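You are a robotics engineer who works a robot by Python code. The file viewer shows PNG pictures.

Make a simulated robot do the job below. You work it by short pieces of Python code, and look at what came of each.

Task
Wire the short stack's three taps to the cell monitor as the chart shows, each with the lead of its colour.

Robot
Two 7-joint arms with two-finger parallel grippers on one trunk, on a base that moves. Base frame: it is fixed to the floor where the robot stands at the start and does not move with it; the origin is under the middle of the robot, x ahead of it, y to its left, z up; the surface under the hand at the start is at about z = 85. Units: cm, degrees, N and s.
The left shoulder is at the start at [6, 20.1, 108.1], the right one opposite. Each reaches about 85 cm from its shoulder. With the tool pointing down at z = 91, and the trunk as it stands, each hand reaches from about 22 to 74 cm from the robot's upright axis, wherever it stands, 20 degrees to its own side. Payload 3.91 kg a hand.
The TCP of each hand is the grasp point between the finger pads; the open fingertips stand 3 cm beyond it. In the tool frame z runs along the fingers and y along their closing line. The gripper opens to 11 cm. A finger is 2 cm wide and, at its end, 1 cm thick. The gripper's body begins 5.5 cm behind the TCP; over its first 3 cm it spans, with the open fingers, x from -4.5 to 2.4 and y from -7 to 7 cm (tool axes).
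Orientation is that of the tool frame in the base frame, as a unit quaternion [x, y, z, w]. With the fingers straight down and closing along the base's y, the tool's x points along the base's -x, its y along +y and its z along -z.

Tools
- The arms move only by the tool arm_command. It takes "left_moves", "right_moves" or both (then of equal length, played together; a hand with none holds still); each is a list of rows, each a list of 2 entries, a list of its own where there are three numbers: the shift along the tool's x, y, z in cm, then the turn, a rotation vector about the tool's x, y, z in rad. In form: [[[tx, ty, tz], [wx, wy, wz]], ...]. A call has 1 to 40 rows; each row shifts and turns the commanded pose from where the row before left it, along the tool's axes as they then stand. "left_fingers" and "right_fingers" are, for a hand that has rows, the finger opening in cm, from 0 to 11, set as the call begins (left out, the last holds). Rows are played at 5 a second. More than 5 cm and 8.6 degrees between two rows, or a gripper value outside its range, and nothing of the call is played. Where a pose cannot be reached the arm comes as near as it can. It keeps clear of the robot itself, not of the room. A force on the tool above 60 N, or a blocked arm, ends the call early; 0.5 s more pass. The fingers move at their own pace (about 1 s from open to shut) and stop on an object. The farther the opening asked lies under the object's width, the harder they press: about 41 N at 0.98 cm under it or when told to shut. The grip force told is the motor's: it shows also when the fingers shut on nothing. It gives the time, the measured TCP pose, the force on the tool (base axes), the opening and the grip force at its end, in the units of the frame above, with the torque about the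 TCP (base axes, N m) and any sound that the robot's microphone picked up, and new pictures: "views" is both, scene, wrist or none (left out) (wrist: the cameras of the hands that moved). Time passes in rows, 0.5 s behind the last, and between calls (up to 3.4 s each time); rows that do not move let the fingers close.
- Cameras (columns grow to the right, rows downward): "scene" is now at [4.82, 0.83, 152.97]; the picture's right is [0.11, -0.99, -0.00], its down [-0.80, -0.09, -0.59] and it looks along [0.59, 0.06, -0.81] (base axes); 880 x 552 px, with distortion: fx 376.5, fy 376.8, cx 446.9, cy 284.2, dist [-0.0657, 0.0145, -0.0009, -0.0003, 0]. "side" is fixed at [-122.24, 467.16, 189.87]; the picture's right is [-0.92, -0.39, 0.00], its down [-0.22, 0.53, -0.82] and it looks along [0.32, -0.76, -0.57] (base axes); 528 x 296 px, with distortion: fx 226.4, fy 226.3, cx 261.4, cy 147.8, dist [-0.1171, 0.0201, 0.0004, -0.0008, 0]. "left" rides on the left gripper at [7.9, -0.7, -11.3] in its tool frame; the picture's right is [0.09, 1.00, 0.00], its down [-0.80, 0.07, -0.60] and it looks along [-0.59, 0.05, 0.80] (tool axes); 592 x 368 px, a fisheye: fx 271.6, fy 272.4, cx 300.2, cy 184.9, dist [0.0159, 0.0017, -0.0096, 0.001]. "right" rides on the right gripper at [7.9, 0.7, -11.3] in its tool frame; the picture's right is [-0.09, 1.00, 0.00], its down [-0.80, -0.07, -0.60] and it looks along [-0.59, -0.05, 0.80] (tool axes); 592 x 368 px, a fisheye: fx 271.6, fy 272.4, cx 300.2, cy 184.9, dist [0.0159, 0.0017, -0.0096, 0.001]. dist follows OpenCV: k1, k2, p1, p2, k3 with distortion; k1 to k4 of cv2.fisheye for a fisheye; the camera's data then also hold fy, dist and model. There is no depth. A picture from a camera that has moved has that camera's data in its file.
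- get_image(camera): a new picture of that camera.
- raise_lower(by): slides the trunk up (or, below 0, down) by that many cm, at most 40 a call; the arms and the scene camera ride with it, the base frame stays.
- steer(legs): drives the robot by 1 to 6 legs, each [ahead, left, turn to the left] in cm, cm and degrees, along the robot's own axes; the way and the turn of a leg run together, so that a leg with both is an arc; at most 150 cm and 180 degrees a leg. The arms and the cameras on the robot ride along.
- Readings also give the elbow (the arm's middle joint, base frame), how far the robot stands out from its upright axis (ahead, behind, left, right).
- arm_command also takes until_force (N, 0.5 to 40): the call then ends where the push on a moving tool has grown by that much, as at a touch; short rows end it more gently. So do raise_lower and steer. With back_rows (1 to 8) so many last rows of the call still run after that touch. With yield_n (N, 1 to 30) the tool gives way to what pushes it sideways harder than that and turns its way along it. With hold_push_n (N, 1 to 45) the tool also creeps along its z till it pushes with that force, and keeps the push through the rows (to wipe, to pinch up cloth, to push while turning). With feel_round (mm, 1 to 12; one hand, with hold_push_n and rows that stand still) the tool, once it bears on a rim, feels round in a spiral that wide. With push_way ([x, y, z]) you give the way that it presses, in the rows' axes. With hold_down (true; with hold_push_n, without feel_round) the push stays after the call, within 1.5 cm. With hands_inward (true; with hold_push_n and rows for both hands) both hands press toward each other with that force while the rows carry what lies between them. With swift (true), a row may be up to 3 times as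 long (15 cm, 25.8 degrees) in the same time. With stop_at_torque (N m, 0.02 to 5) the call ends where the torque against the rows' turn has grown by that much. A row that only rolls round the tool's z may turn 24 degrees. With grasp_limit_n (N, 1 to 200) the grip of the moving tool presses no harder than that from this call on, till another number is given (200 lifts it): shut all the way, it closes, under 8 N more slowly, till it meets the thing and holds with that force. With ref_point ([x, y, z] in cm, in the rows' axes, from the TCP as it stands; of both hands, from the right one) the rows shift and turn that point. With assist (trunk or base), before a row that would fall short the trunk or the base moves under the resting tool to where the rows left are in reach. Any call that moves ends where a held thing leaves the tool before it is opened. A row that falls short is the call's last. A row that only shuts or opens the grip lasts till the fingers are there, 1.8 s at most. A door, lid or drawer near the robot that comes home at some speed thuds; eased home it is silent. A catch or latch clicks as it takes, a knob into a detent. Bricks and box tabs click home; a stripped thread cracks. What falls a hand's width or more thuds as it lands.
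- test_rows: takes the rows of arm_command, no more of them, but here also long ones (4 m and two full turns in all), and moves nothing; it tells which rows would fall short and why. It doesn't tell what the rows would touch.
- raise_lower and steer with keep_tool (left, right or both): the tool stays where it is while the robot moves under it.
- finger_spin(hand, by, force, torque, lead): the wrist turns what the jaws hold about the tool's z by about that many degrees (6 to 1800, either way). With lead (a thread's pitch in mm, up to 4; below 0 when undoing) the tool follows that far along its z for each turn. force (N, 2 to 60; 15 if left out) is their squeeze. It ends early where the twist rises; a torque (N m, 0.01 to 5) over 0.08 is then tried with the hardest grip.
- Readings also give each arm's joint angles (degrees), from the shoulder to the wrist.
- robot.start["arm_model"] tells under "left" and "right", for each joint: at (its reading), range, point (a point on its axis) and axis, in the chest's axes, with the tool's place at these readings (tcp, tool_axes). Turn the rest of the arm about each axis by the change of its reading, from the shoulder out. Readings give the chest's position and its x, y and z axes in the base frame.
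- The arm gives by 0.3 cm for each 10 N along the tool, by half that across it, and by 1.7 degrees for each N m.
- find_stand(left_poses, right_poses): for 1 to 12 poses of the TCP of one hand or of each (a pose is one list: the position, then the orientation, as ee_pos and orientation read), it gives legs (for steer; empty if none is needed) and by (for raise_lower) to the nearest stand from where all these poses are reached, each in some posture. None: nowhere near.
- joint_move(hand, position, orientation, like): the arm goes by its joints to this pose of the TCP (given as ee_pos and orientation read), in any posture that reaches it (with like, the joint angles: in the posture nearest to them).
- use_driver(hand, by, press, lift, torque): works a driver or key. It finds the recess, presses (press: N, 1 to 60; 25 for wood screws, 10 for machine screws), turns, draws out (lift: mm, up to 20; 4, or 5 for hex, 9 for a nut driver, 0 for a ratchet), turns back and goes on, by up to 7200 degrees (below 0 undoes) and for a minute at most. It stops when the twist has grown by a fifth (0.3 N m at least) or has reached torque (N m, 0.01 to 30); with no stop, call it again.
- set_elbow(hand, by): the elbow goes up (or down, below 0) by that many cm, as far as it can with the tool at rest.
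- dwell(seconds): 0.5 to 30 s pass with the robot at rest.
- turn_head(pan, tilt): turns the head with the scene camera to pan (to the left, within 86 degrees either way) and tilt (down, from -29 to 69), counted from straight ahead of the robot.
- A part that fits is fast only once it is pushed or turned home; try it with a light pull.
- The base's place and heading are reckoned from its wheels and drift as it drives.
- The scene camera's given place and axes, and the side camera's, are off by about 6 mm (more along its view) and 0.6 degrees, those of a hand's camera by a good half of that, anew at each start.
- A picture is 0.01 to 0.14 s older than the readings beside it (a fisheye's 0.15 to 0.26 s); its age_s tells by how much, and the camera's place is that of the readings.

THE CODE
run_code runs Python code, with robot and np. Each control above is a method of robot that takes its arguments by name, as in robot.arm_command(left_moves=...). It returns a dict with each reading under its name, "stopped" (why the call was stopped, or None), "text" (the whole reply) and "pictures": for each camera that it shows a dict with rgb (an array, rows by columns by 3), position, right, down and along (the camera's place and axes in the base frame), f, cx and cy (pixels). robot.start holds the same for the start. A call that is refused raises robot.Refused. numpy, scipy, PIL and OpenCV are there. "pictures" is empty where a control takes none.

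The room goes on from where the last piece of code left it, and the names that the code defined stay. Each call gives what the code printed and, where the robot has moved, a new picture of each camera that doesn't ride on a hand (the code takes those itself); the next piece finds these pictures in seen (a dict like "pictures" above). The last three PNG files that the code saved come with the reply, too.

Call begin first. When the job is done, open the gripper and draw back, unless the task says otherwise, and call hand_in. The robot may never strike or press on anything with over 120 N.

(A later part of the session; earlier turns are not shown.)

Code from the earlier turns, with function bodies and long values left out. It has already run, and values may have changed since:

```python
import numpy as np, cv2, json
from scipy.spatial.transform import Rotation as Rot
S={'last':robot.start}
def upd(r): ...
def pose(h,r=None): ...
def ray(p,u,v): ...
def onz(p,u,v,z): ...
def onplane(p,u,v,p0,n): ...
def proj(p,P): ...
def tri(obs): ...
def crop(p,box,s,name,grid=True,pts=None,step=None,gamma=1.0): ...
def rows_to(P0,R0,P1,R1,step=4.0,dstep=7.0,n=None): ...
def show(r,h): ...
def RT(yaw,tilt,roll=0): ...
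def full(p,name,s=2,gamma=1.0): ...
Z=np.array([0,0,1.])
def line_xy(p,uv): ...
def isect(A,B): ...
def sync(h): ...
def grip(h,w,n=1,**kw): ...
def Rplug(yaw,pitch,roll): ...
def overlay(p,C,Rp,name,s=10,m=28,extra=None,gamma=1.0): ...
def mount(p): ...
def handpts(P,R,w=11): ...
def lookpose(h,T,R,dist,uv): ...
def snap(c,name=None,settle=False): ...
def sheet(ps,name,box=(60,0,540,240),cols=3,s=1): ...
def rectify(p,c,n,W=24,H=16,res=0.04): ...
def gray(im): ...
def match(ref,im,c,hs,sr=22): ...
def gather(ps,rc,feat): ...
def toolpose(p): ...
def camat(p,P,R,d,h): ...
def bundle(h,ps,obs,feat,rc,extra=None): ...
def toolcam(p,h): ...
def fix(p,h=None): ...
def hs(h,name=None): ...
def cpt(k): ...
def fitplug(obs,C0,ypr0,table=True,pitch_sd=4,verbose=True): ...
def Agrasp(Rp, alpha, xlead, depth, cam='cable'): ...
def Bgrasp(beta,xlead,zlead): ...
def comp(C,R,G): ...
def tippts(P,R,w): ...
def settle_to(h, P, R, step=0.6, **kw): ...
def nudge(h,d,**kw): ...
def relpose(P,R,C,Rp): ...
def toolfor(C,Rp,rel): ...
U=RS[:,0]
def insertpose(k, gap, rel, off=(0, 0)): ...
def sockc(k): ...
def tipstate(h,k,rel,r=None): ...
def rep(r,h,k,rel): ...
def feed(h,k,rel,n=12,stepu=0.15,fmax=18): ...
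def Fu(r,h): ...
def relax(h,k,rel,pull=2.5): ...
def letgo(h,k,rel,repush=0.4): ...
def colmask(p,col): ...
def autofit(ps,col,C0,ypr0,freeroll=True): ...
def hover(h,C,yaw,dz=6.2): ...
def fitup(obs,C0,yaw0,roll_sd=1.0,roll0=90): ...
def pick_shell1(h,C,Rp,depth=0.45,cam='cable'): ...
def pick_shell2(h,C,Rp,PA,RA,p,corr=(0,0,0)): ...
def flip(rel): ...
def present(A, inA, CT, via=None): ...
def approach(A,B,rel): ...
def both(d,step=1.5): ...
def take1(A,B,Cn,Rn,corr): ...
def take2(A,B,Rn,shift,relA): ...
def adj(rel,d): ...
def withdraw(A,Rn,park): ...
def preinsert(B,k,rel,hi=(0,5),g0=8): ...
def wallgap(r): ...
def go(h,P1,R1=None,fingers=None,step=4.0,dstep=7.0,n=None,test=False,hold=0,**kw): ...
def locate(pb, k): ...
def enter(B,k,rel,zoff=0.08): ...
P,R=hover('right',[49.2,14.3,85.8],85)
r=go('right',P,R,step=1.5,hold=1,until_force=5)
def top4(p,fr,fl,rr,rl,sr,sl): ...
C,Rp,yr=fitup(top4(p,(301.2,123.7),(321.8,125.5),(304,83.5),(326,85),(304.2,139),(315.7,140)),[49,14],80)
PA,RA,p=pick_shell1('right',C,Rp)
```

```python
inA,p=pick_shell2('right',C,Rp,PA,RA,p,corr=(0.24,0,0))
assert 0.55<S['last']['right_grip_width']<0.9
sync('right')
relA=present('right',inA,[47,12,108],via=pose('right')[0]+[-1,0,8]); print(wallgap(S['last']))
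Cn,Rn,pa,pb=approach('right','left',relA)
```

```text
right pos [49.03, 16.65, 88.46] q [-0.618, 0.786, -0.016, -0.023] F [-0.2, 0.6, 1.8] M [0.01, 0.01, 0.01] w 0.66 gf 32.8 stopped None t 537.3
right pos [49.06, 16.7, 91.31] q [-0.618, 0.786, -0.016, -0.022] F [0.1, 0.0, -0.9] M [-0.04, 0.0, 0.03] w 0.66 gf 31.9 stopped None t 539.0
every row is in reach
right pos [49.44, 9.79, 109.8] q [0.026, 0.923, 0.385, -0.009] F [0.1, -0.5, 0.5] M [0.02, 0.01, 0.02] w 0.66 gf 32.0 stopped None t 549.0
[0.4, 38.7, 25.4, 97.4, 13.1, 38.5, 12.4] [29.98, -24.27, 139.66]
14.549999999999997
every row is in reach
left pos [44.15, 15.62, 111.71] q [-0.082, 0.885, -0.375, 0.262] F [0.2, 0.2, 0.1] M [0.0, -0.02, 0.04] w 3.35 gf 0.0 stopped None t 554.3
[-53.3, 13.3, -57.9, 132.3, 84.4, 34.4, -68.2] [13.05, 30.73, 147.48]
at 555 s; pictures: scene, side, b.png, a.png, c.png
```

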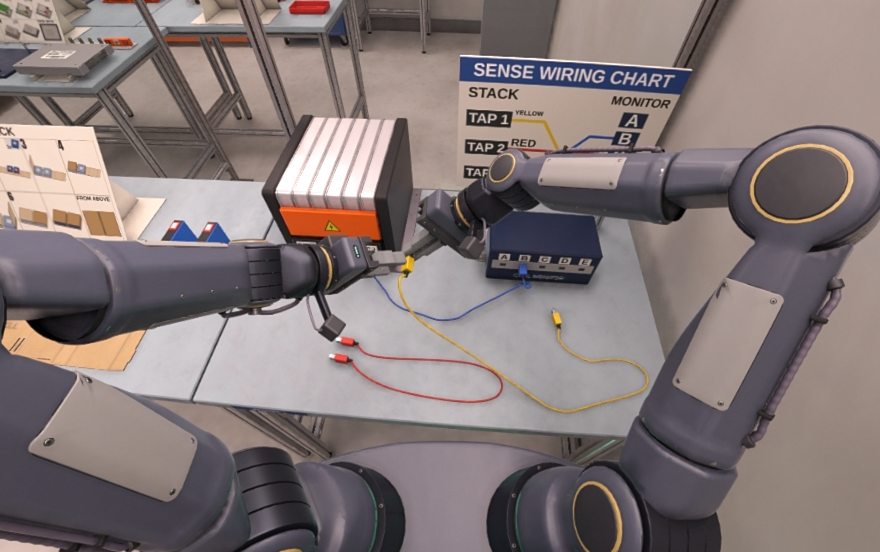

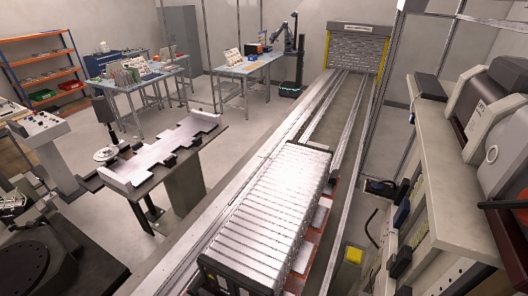

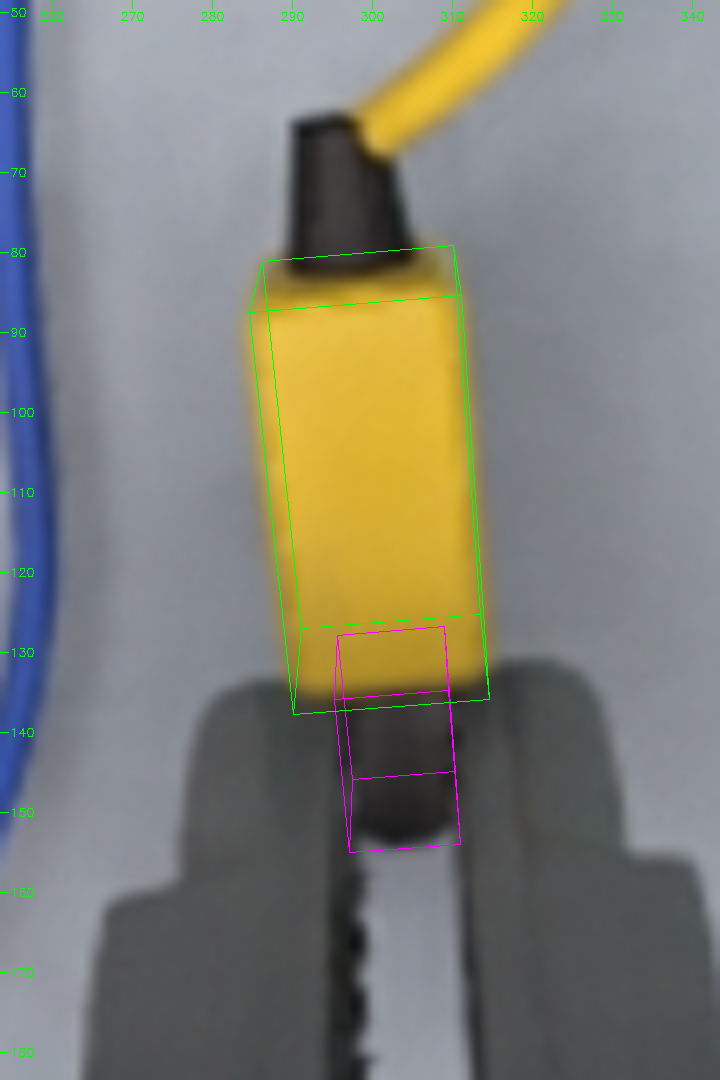

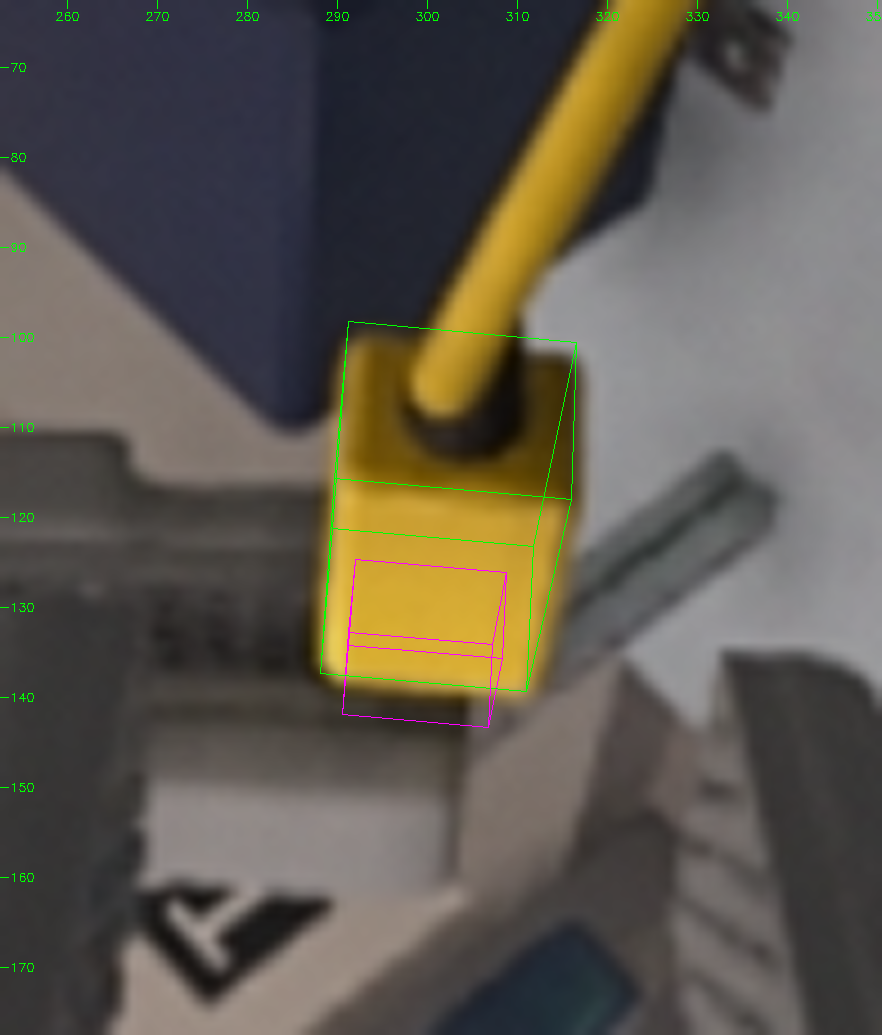

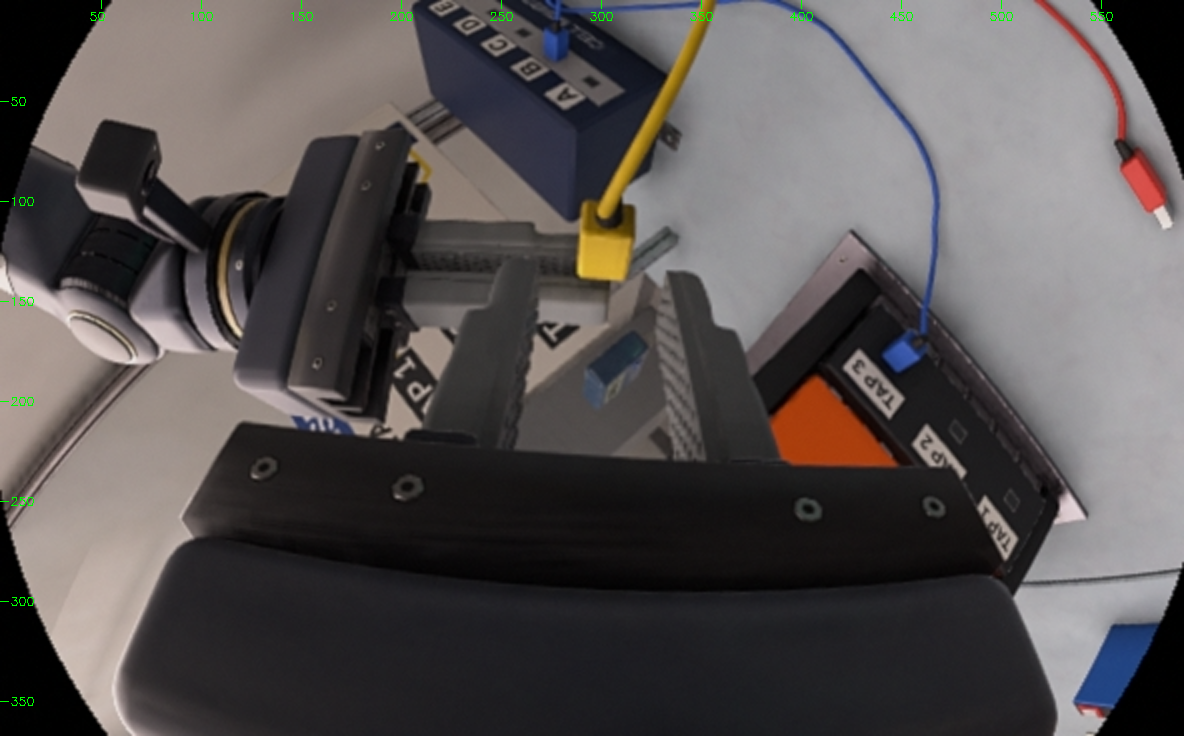

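```python
Cn,e=take1('right','left',Cn,Rn,(-0.08,0,0.07))
assert np.abs(e).max()<0.35
inB,pa,pb=take2('right','left',Rn,-e*np.array([1,1,0.6]),relA)
```

```text
left pos [45.22, 13.06, 109.07] q [-0.081, 0.885, -0.376, 0.265] F [-0.6, 0.0, 0.3] M [-0.01, 0.04, 0.0] w 3.35 gf 0.1 stopped None t 558.1
err in plug frame [-0.14 -0.01 -0.08] [-0.17 -0.1  -0.01]
left pos [45.45, 13.15, 109.23] q [-0.081, 0.885, -0.375, 0.265] F [1.0, 1.1, -0.5] M [0.0, 0.04, 0.01] w 1.58 gf 41.5 stopped None t 561.2
right pos [49.45, 9.74, 109.84] q [0.025, 0.923, 0.384, -0.01] F [0.1, -1.0, 0.5] M [-0.01, 0.0, 0.02] w 0.66 gf 32.3 stopped None t 561.2
(array([-0.37, -0.08,  2.42]), array([[-0.82, -0.  , -0.57],
       [-0.  ,  1.  , -0.  ],
       [ 0.57, -0.  , -0.82]]))
left pos [45.45, 13.13, 109.25] q [-0.081, 0.885, -0.375, 0.264] F [-0.3, -0.4, -0.4] M [0.01, 0.0, 0.01] w 1.58 gf 41.0 stopped None t 564.7
right pos [51.42, 9.37, 110.15] q [0.025, 0.923, 0.384, -0.01] F [0.7, 0.2, -0.8] M [-0.01, 0.01, 0.01] w 2.58 gf 0.1 stopped None t 564.7
at 566 s; pictures: scene, side, a.png, b.png
```

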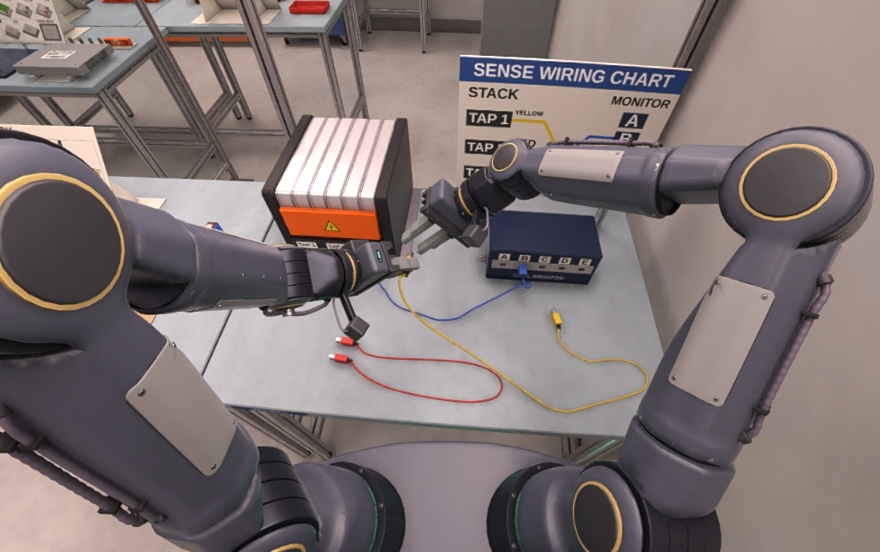

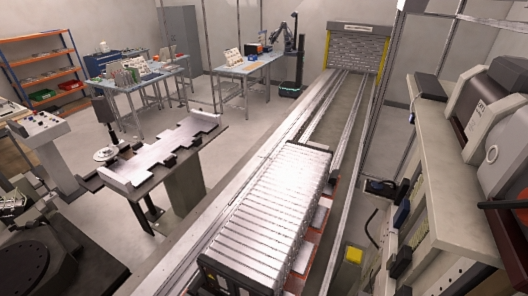

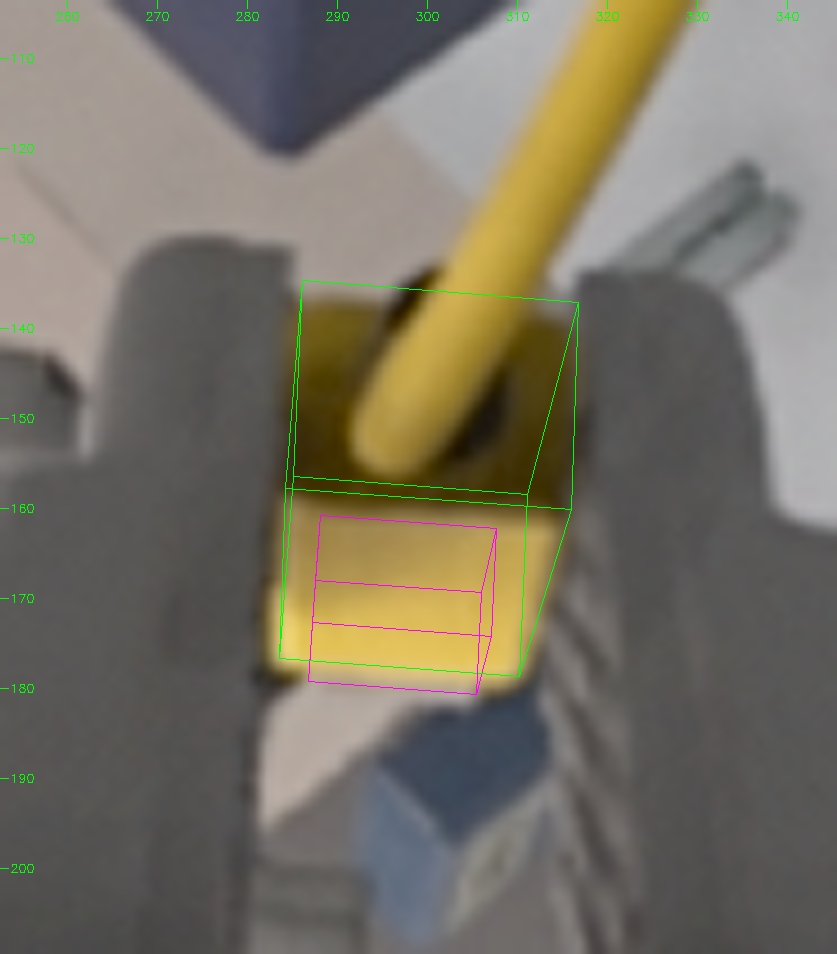

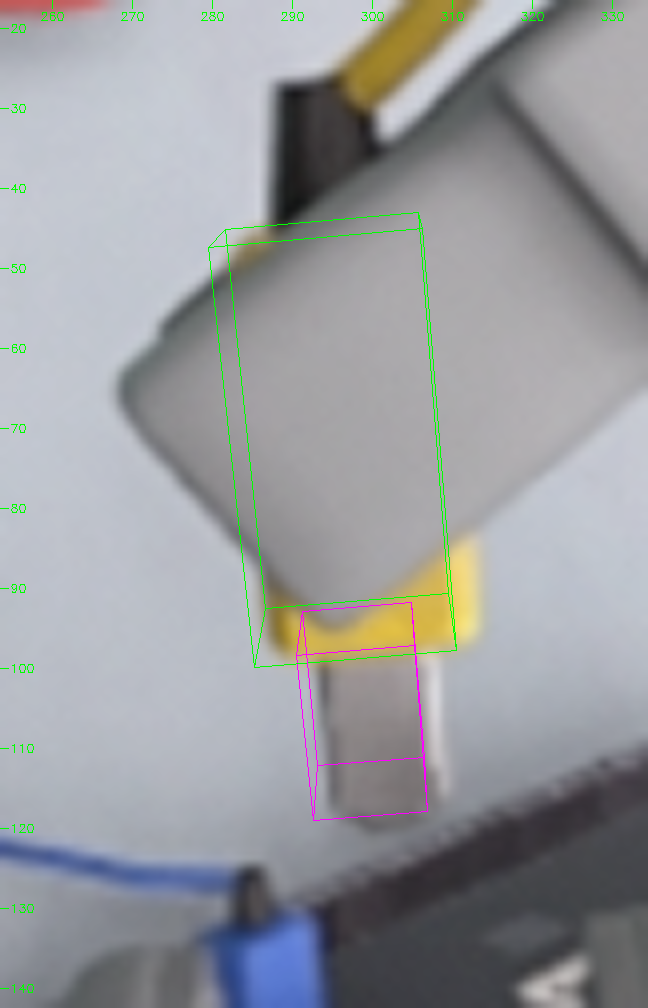

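```python
inB=adj(inB,(0,0,0.11))
withdraw('right',Rn,[42,-8,114]); print(wallgap(S['last']))
pb,e=preinsert('left','T1',inB,hi=(-4,7),g0=6)
print(locate(pb,'T1'))
```

```text
right pos [41.84, -7.76, 113.92] q [0.036, 0.995, -0.002, 0.088] F [-0.8, -0.4, -0.2] M [-0.03, 0.02, 0.01] w 2.96 gf 0.1 stopped None t 572.3
13.949999999999996
every row is in reach
left pos [53.07, 33.99, 99.82] q [0.037, 0.953, -0.011, 0.3] F [-0.4, 0.5, -0.1] M [-0.01, 0.01, 0.02] w 1.58 gf 41.1 stopped None t 582.4
left pos [55.85, 38.07, 92.84] q [0.033, 0.954, -0.011, 0.299] F [-0.3, -0.2, -0.3] M [-0.01, -0.02, 0.05] w 1.58 gf 41.2 stopped None t 587.1
[-18.5, 55.6, -56.7, 108.1, 111.0, 35.1, -117.6] [34.92, 23.5, 135.45]
err [ 0.03  0.16 -0.  ] [-0.01  0.12  0.19]
socket seen at [-0.    0.01 -0.09] score 0.81
(array([-0.  ,  0.01, -0.09]), 0.8137621879577637)
at 588 s; pictures: scene, side, a.png, b.png
```

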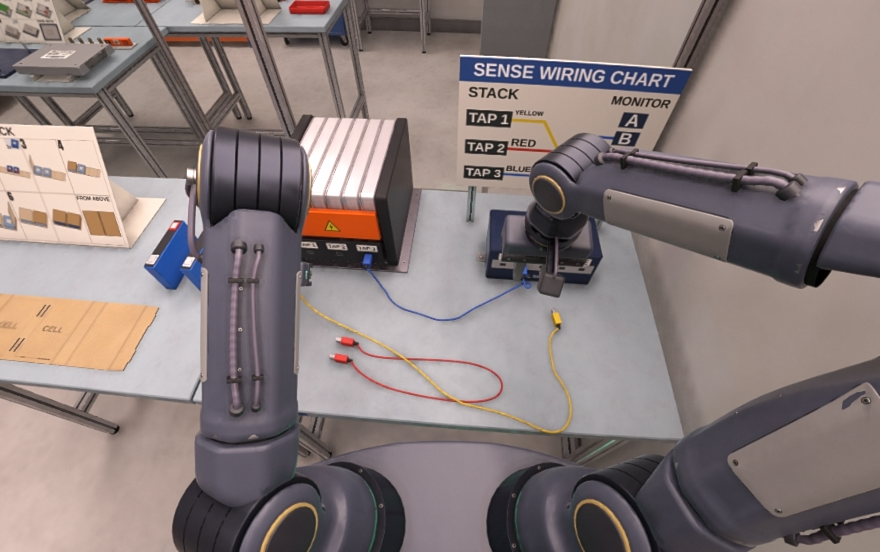

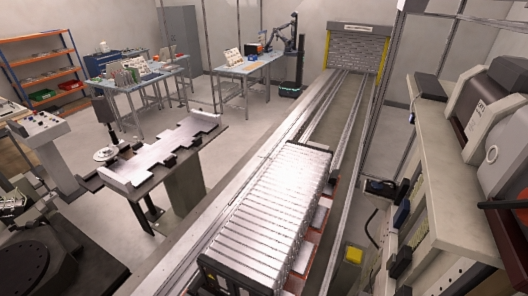

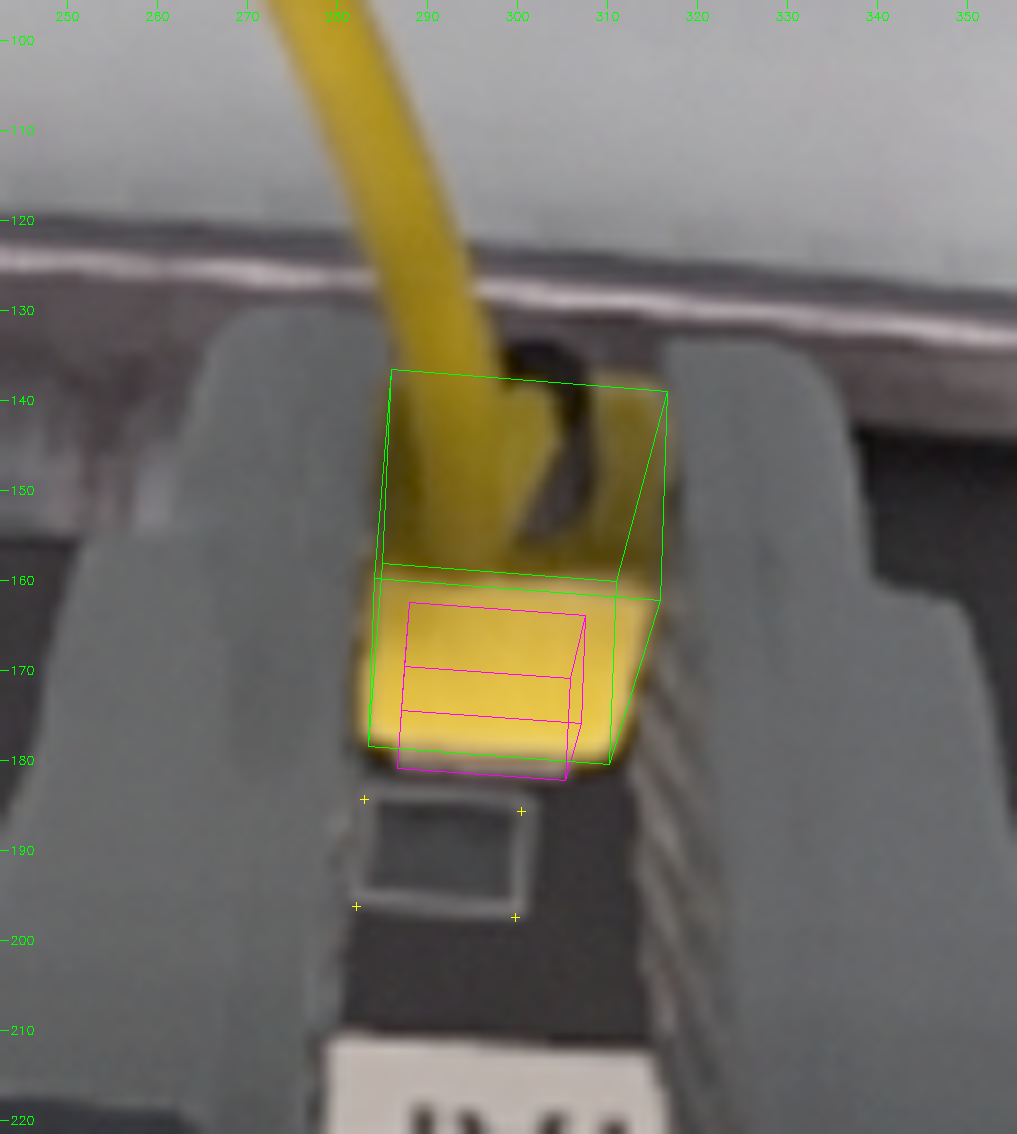

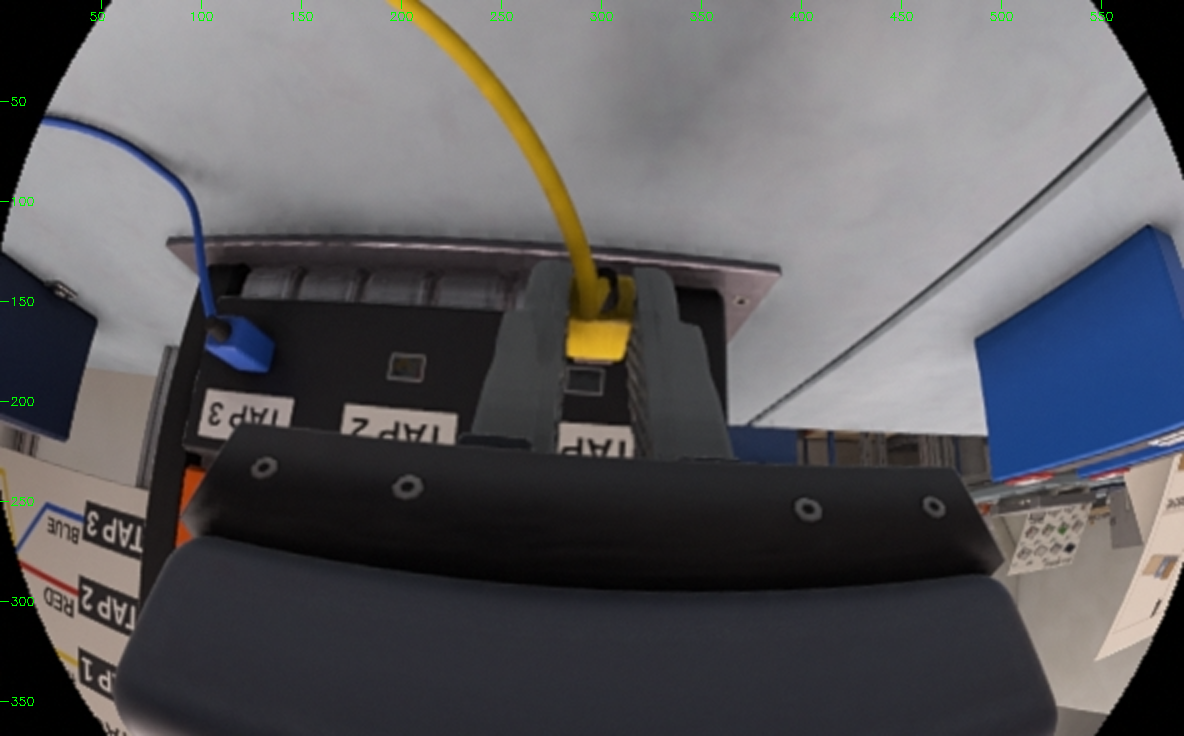

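```python
r=enter('left','T1',inB,zoff=0.08)
```

```text
socket seen at [-0.    0.01 -0.09] score 0.81
tip(u,v,z) [-0.6   0.02  0.17] F(u,v,z) [-0.05  0.03  0.17] M [-0.02, 0.0, 0.0] w 1.58 stop None []
tip(u,v,z) [-0.18 -0.05  0.05] F(u,v,z) [-0.08  0.5  -0.26] M [0.01, 0.0, 0.01] w 1.58 stop None []
tip(u,v,z) [ 0.   -0.02  0.08] F(u,v,z) [-0.17 -0.02 -0.02] M [0.04, 0.02, -0.01] w 1.58 stop None []
tip(u,v,z) [ 0.1  -0.12  0.19] F(u,v,z) [-0.15  0.08 -0.59] M [-0.03, -0.08, 0.02] w 1.59 stop None []
tip(u,v,z) [0.23 0.07 0.08] F(u,v,z) [-1.65 -0.27  0.15] M [0.01, 0.06, 0.03] w 1.58 stop None []
tip(u,v,z) [ 0.36 -0.03  0.16] F(u,v,z) [-3.22 -0.19 -0.25] M [0.0, 0.07, -0.03] w 1.58 stop None []
tip(u,v,z) [ 0.42 -0.03  0.22] F(u,v,z) [-3.92  0.42 -0.15] M [0.0, 0.09, 0.0] w 1.58 stop None []
tip(u,v,z) [ 0.53 -0.07  0.19] F(u,v,z) [-3.23  1.03 -0.17] M [0.01, 0.11, 0.01] w 1.58 stop None []
tip(u,v,z) [ 0.58 -0.06  0.18] F(u,v,z) [-4.8  -0.65 -0.65] M [-0.02, 0.12, -0.03] w 1.58 stop None []
tip(u,v,z) [0.77 0.04 0.15] F(u,v,z) [-7.33  0.32  0.33] M [0.0, 0.12, -0.02] w 1.58 stop None []
tip(u,v,z) [0.76 0.08 0.06] F(u,v,z) [-9.32  0.19  0.57] M [0.0, 0.11, 0.01] w 1.58 stop None []
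tip(u,v,z) [ 0.87 -0.01  0.09] F(u,v,z) [-11.43  -0.14   0.88] M [0.01, 0.15, -0.03] w 1.58 stop None []
tip(u,v,z) [1.09 0.04 0.14] F(u,v,z) [-8.95  0.09  0.11] M [0.03, 0.16, 0.0] w 1.58 stop None ['heard: snap']
tip(u,v,z) [1.14 0.04 0.14] F(u,v,z) [-9.06 -0.01  0.09] M [0.02, 0.12, 0.0] w 1.58 stop None []
tip(u,v,z) [ 1.25 -0.02  0.09] F(u,v,z) [-10.96  -0.82  -0.14] M [0.0, 0.2, -0.05] w 1.58 stop None []
tip(u,v,z) [ 1.26 -0.03  0.09] F(u,v,z) [-15.11  -2.13   0.43] M [-0.02, 0.17, -0.11] w 1.58 stop None []
tip(u,v,z) [ 1.26 -0.01  0.09] F(u,v,z) [-17.03  -1.68   0.68] M [-0.04, 0.13, -0.12] w 1.58 stop None []
tip(u,v,z) [ 1.26 -0.01  0.1 ] F(u,v,z) [-20.76  -2.17   0.1 ] M [0.0, 0.26, -0.1] w 1.58 stop None []
at 611 s; pictures: scene, side
```

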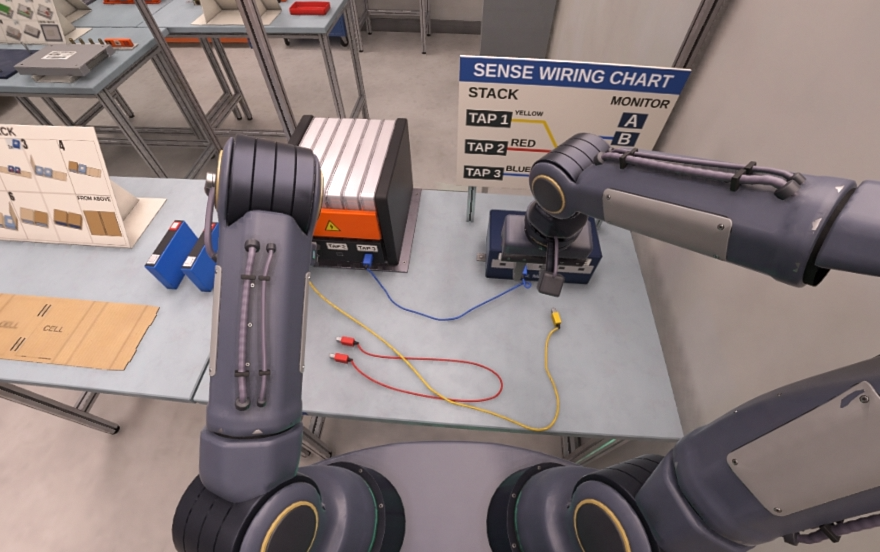

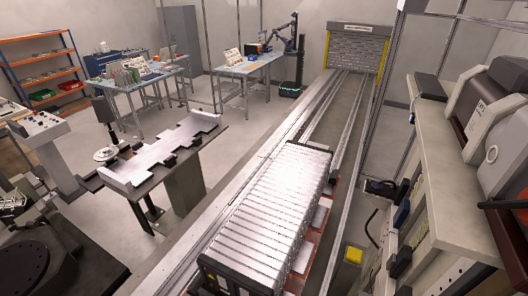

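```python
r=relax('left','T1',inB,pull=2.0)
r=letgo('left','T1',inB,repush=0.35)
r=nudge('left',-4*U+3*Z,step=1.5,hold=1)
pb=hs('left','I6'); full(pb,'a.png')
r=go('left',[44,28,108],RT(-4,10))
sync('right'); r=go('right',[31,-20,122],RT(-4,0)); print(wallgap(r),r['right_elbow'],r['stands out'])
p=snap('scene'); a=onz(p,556,314,86); b=onz(p,558,324,86); print(a,b)
P,R=hover('left',(a+b)/2,5); sync('left')
print(go('left',P+8*Z,R,test=True)['text'])
```

```text
tip(u,v,z) [ 1.26 -0.01  0.09] F(u,v,z) [-10.51  -1.1    0.  ] M [-0.01, 0.18, -0.08] w 1.58 stop None []
tip(u,v,z) [ 1.27 -0.    0.11] F(u,v,z) [-5.72  0.02 -0.02] M [0.01, 0.14, -0.03] w 1.58 stop None []
tip(u,v,z) [ 1.26 -0.02  0.1 ] F(u,v,z) [-2.62  0.73 -0.08] M [0.01, 0.12, -0.01] w 1.58 stop None []
tip(u,v,z) [ 1.26 -0.02  0.11] F(u,v,z) [-0.29  1.38 -0.14] M [-0.02, 0.1, 0.03] w 1.58 stop None []
tip(u,v,z) [ 1.26 -0.02  0.1 ] F(u,v,z) [ 2.07  2.51 -0.07] M [0.0, 0.08, 0.05] w 1.58 stop None []
tip(u,v,z) [ 1.26 -0.02  0.1 ] F(u,v,z) [-5.61  1.5   0.19] M [0.01, 0.05, -0.01] w 1.58 stop None []
tip(u,v,z) [1.25 0.01 0.12] F(u,v,z) [-0.24  0.16 -0.21] M [0.0, 0.03, -0.01] w 2.99 stop None []
left pos [59.44, 37.56, 96.61] q [0.032, 0.953, -0.011, 0.301] F [-0.7, 0.9, 0.4] M [-0.03, 0.02, 0.01] w 2.99 gf 0.1 stopped None t 621.2
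11.850000000000001 [0.82, -27.69, 144.58] [44.9, 28.7, 29.3, 39.3]
[ 50.26 -19.53  86.  ] [ 47.69 -19.57  86.  ]
every row is in reach
at 629 s; pictures: scene, side, a.png
```

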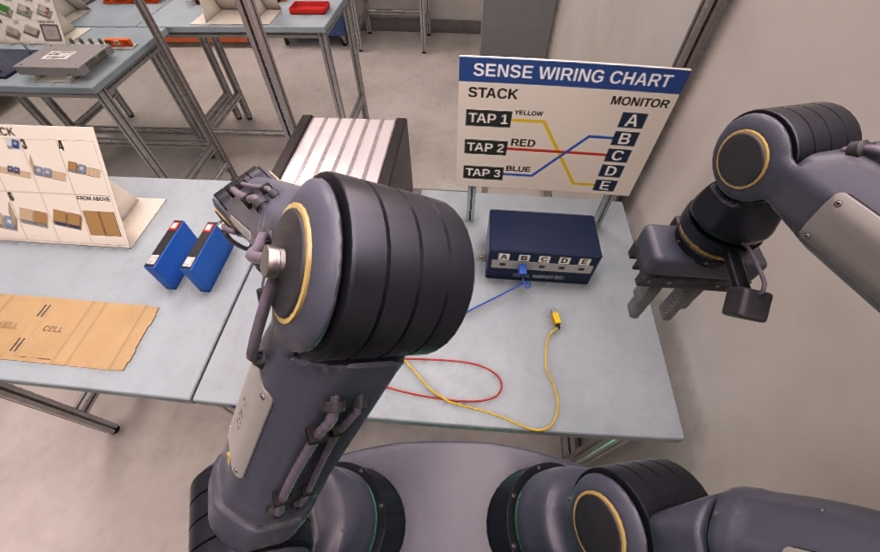

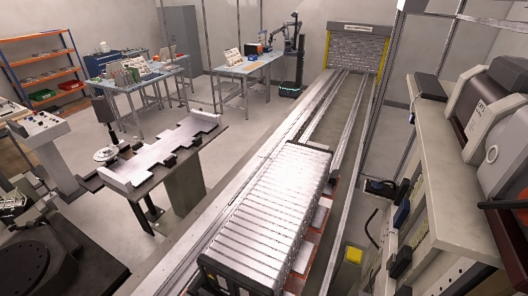

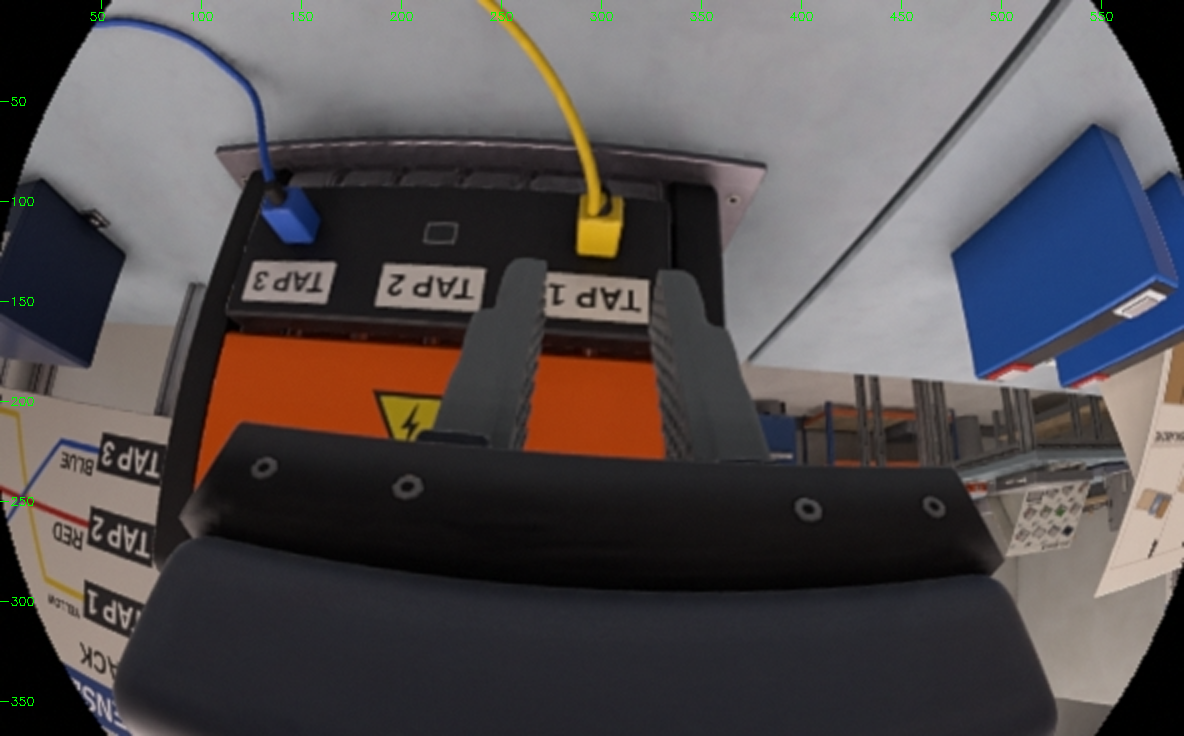

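```python
r=S['last']; print(r['left_joint angles'],r['left_elbow'])
def posture(h,P,R,like):
    r=upd(robot.joint_move(hand=h,position=list(map(float,P)),orientation=Rot.from_matrix(R).as_quat().tolist(),like=like)); sync(h)
    print(r[h+'_joint angles'],r[h+'_elbow'],r['stopped'],[l for l in r['text'].split('\n') if 'leant' in l]); return r
r=go('left',[42,24,114],RT(-4,0)); print(r['left_joint angles'],r['left_elbow'])
r=posture('left',[42,22,114],RT(-4,0),[-10,12,5,105,-20,68,22])
```

```text
[-65.6, 52.4, -94.0, 115.9, 47.9, 56.3, -51.0] [19.53, 9.22, 142.36]
[-73.0, 54.6, -99.4, 106.6, 37.0, 76.3, -37.6] [16.56, 7.17, 142.05]
[-12.0, 13.0, 5.3, 106.4, -21.7, 68.4, 22.7] [16.18, 35.01, 146.26] None []
at 634 s; pictures: scene, side
```

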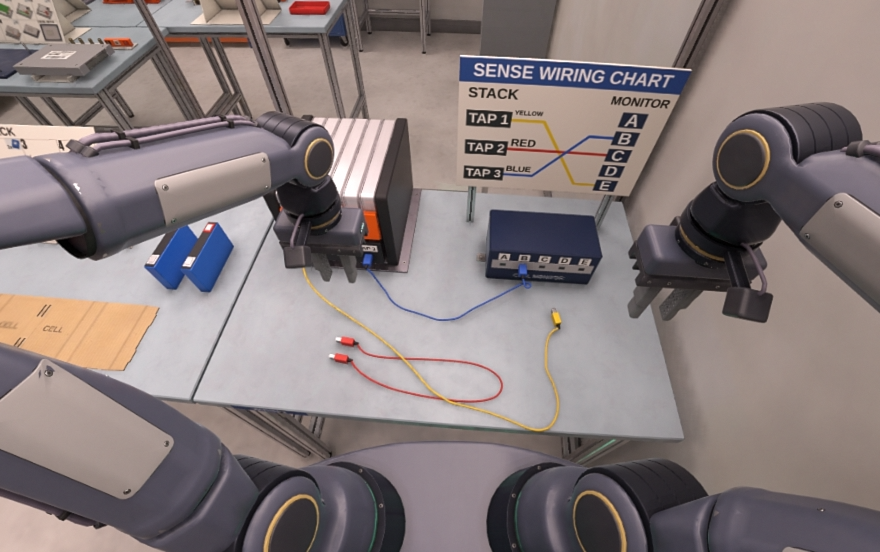

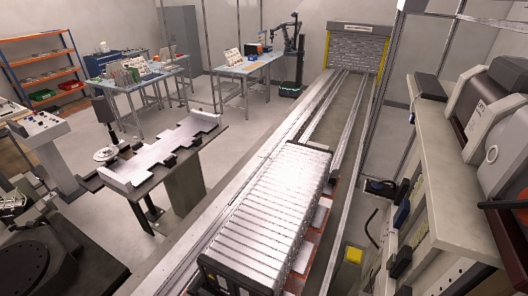

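```python
P,R=hover('left',[48.7,-19.5,85.8],0)
print(go('left',P+8*Z,R,test=True)['text'])
r=go('left',[47,-5,106],R,fingers=4)
r=go('left',P+7*Z,R); r=go('left',P,R,step=1.5,hold=1,until_force=5); show(r,'left'); print(r['left_elbow'],r['left_joint angles'])
p=hs('left','Y3'); crop(p,(250,55,350,175),9,'a.png')
```

```text
every row is in reach
left pos [49.99, -19.52, 91.95] q [0.003, 1.0, -0.001, -0.026] F [1.0, -0.1, -0.2] M [-0.01, 0.01, 0.02] w 3.98 gf 0.1 stopped None t 641.4
[33.58, 4.22, 123.17] [-42.2, 88.3, 6.8, 37.9, -20.3, 71.4, 52.8]
at 642 s; pictures: scene, side, a.png
```

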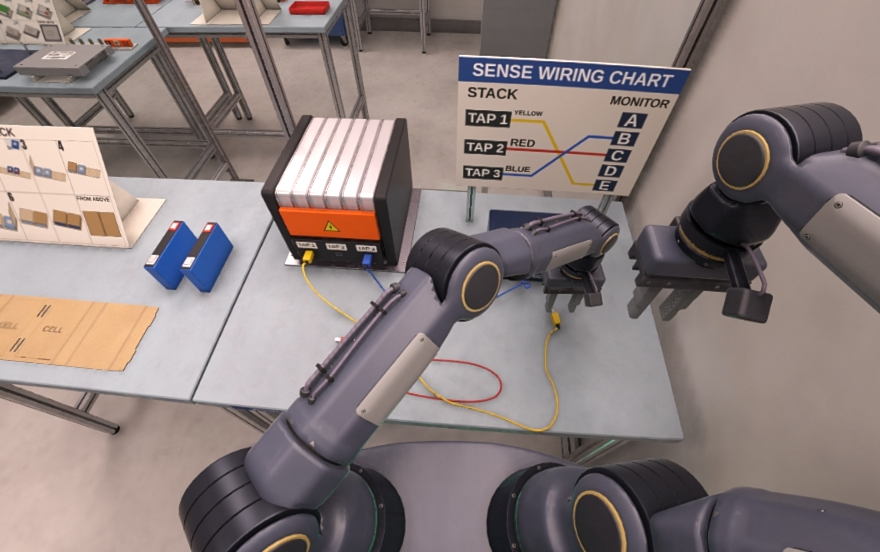

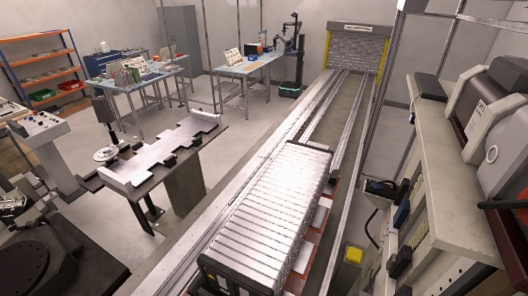

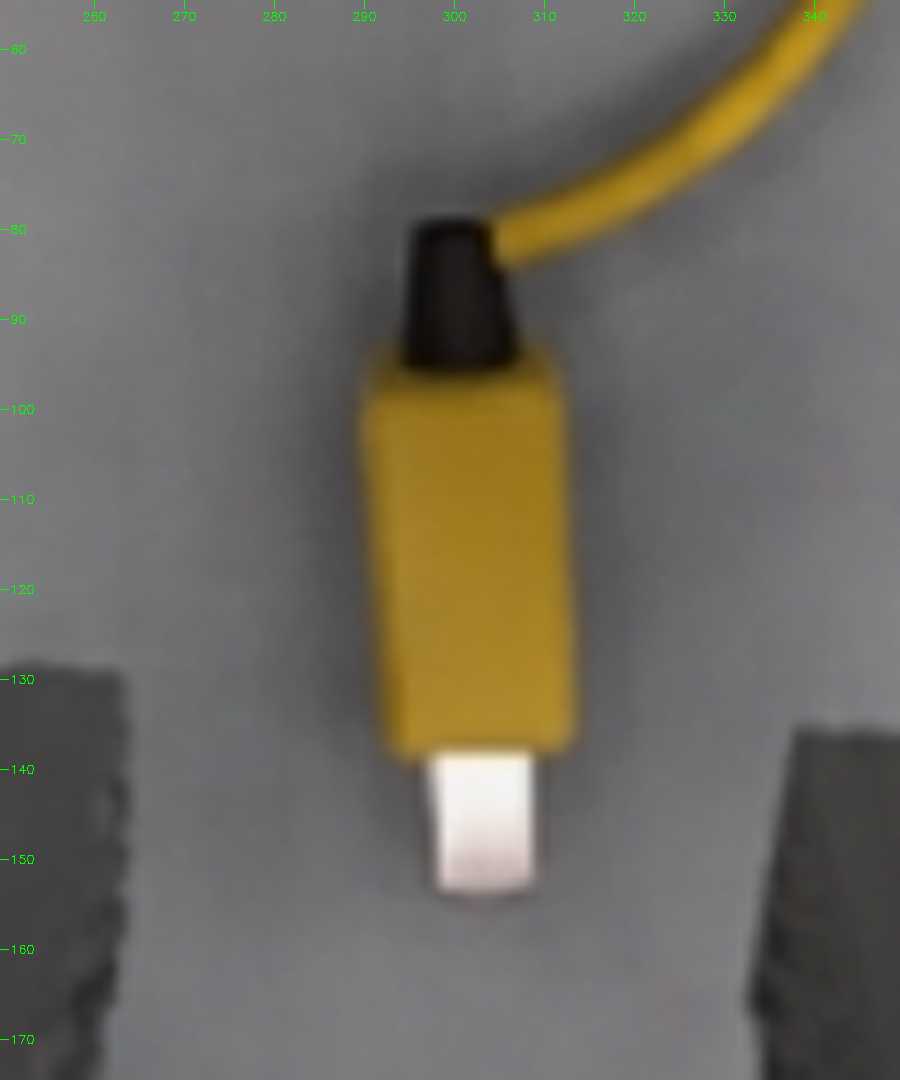

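```python
C,Rp,yr=fitup(top4(p,(292.7,139.2),(313.8,138.3),(289.7,98.3),(312.2,97.7),(297.7,153),(309.3,152.7)),[49,-19],5)
PA,RA=comp(C,Rp,Agrasp(Rp,3,1.6,0.45)); t=go('left',PA,RA,test=True)['text']; print(t); assert 'every row' in t
PA,RA,p=pick_shell1('left',C,Rp); print(S['last']['chest position'],S['last']['left_joint angles'])
```

```text
fit [ 48.94 -19.48  85.8 ] [ 7.39 90.  ] rms 0.35
every row is in reach
low 85.25
left pos [51.69, -19.29, 88.23] q [-0.066, 0.998, -0.003, -0.023] F [1.0, 0.3, 0.0] M [0.01, -0.01, 0.01] w 1.86 gf 0.1 stopped None t 644.7
err [-0.07 -0.05  0.09]
[2.9, 4.82, 114.56] [-40.7, 93.8, 5.3, 32.5, -19.3, 70.0, 57.9]
at 645 s; pictures: scene, side, a.png
```

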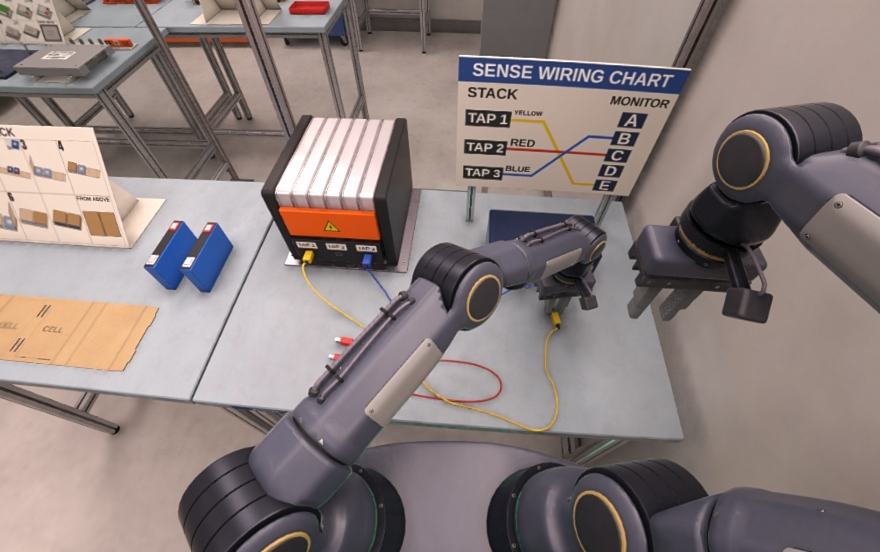

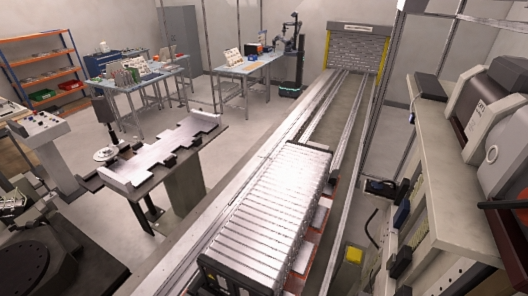

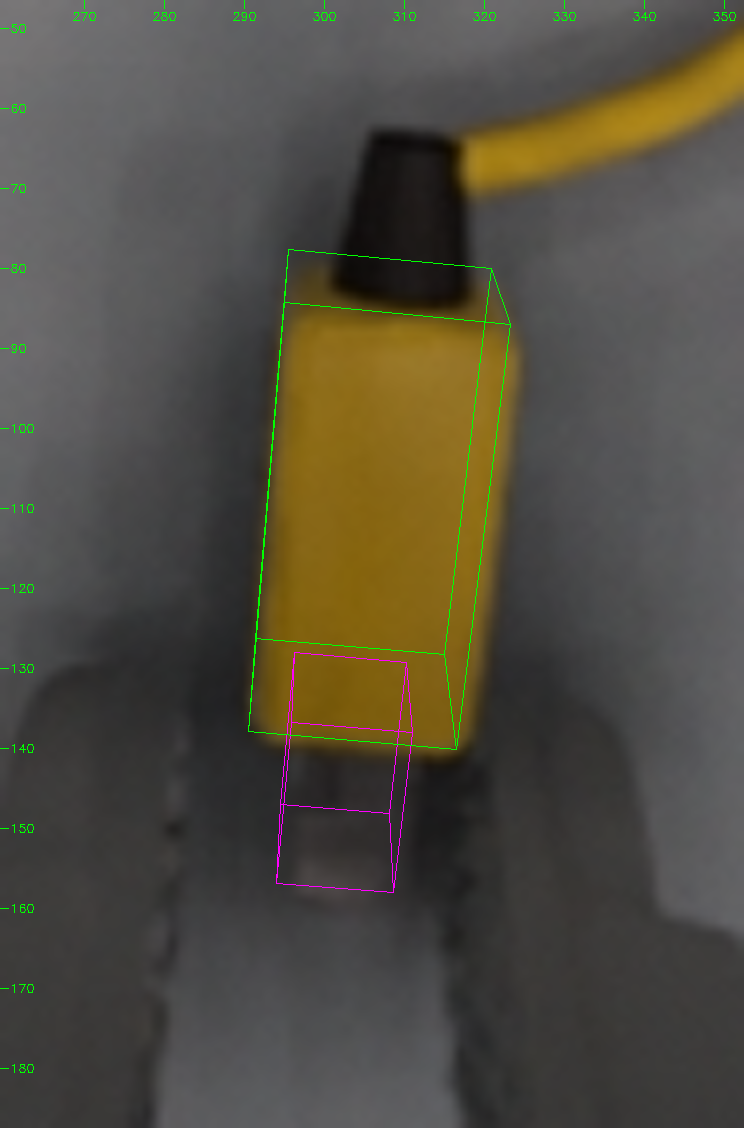

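```python
inA,p=pick_shell2('left',C,Rp,PA,RA,p,corr=(0.1,0,-0.07))
assert 0.55<S['last']['left_grip_width']<0.9
sync('left')
r=go('left',pose('left')[0]+[-3,3,9],step=2)
relA=present('left',inA,[47,6,106])
r=go('right',[38,-10,116],RT(-4,15))
Cn,Rn,pa,pb=approach('left','right',relA); print(wallgap(S['last']))
```

```text
left pos [51.81, -19.18, 88.27] q [-0.065, 0.998, -0.002, -0.026] F [0.4, 0.2, 0.4] M [-0.01, 0.01, 0.03] w 0.68 gf 35.7 stopped None t 648.4
left pos [51.63, -19.18, 91.35] q [-0.065, 0.998, 0.0, -0.025] F [0.1, 0.1, -0.6] M [0.0, -0.03, -0.02] w 0.68 gf 35.8 stopped None t 650.1
every row is in reach
left pos [49.79, 7.68, 107.36] q [0.043, 0.923, -0.382, -0.036] F [-0.7, -0.2, -0.4] M [0.01, 0.03, -0.01] w 0.68 gf 35.9 stopped None t 656.1
[19.4, 43.5, 39.1, 95.2, -0.4, 49.7, 7.1] [30.43, 41.03, 134.69]
every row is in reach
right pos [43.5, 2.66, 109.11] q [0.146, 0.877, 0.353, 0.293] F [-0.7, -0.5, 0.5] M [-0.03, -0.01, -0.01] w 3.36 gf 0.1 stopped None t 665.6
[-5.6, 18.9, 17.8, 137.3, 5.4, -18.9, 26.0] [19.76, -25.06, 145.03]
13.850000000000001
at 667 s; pictures: scene, side, b.png, a.png, c.png
```

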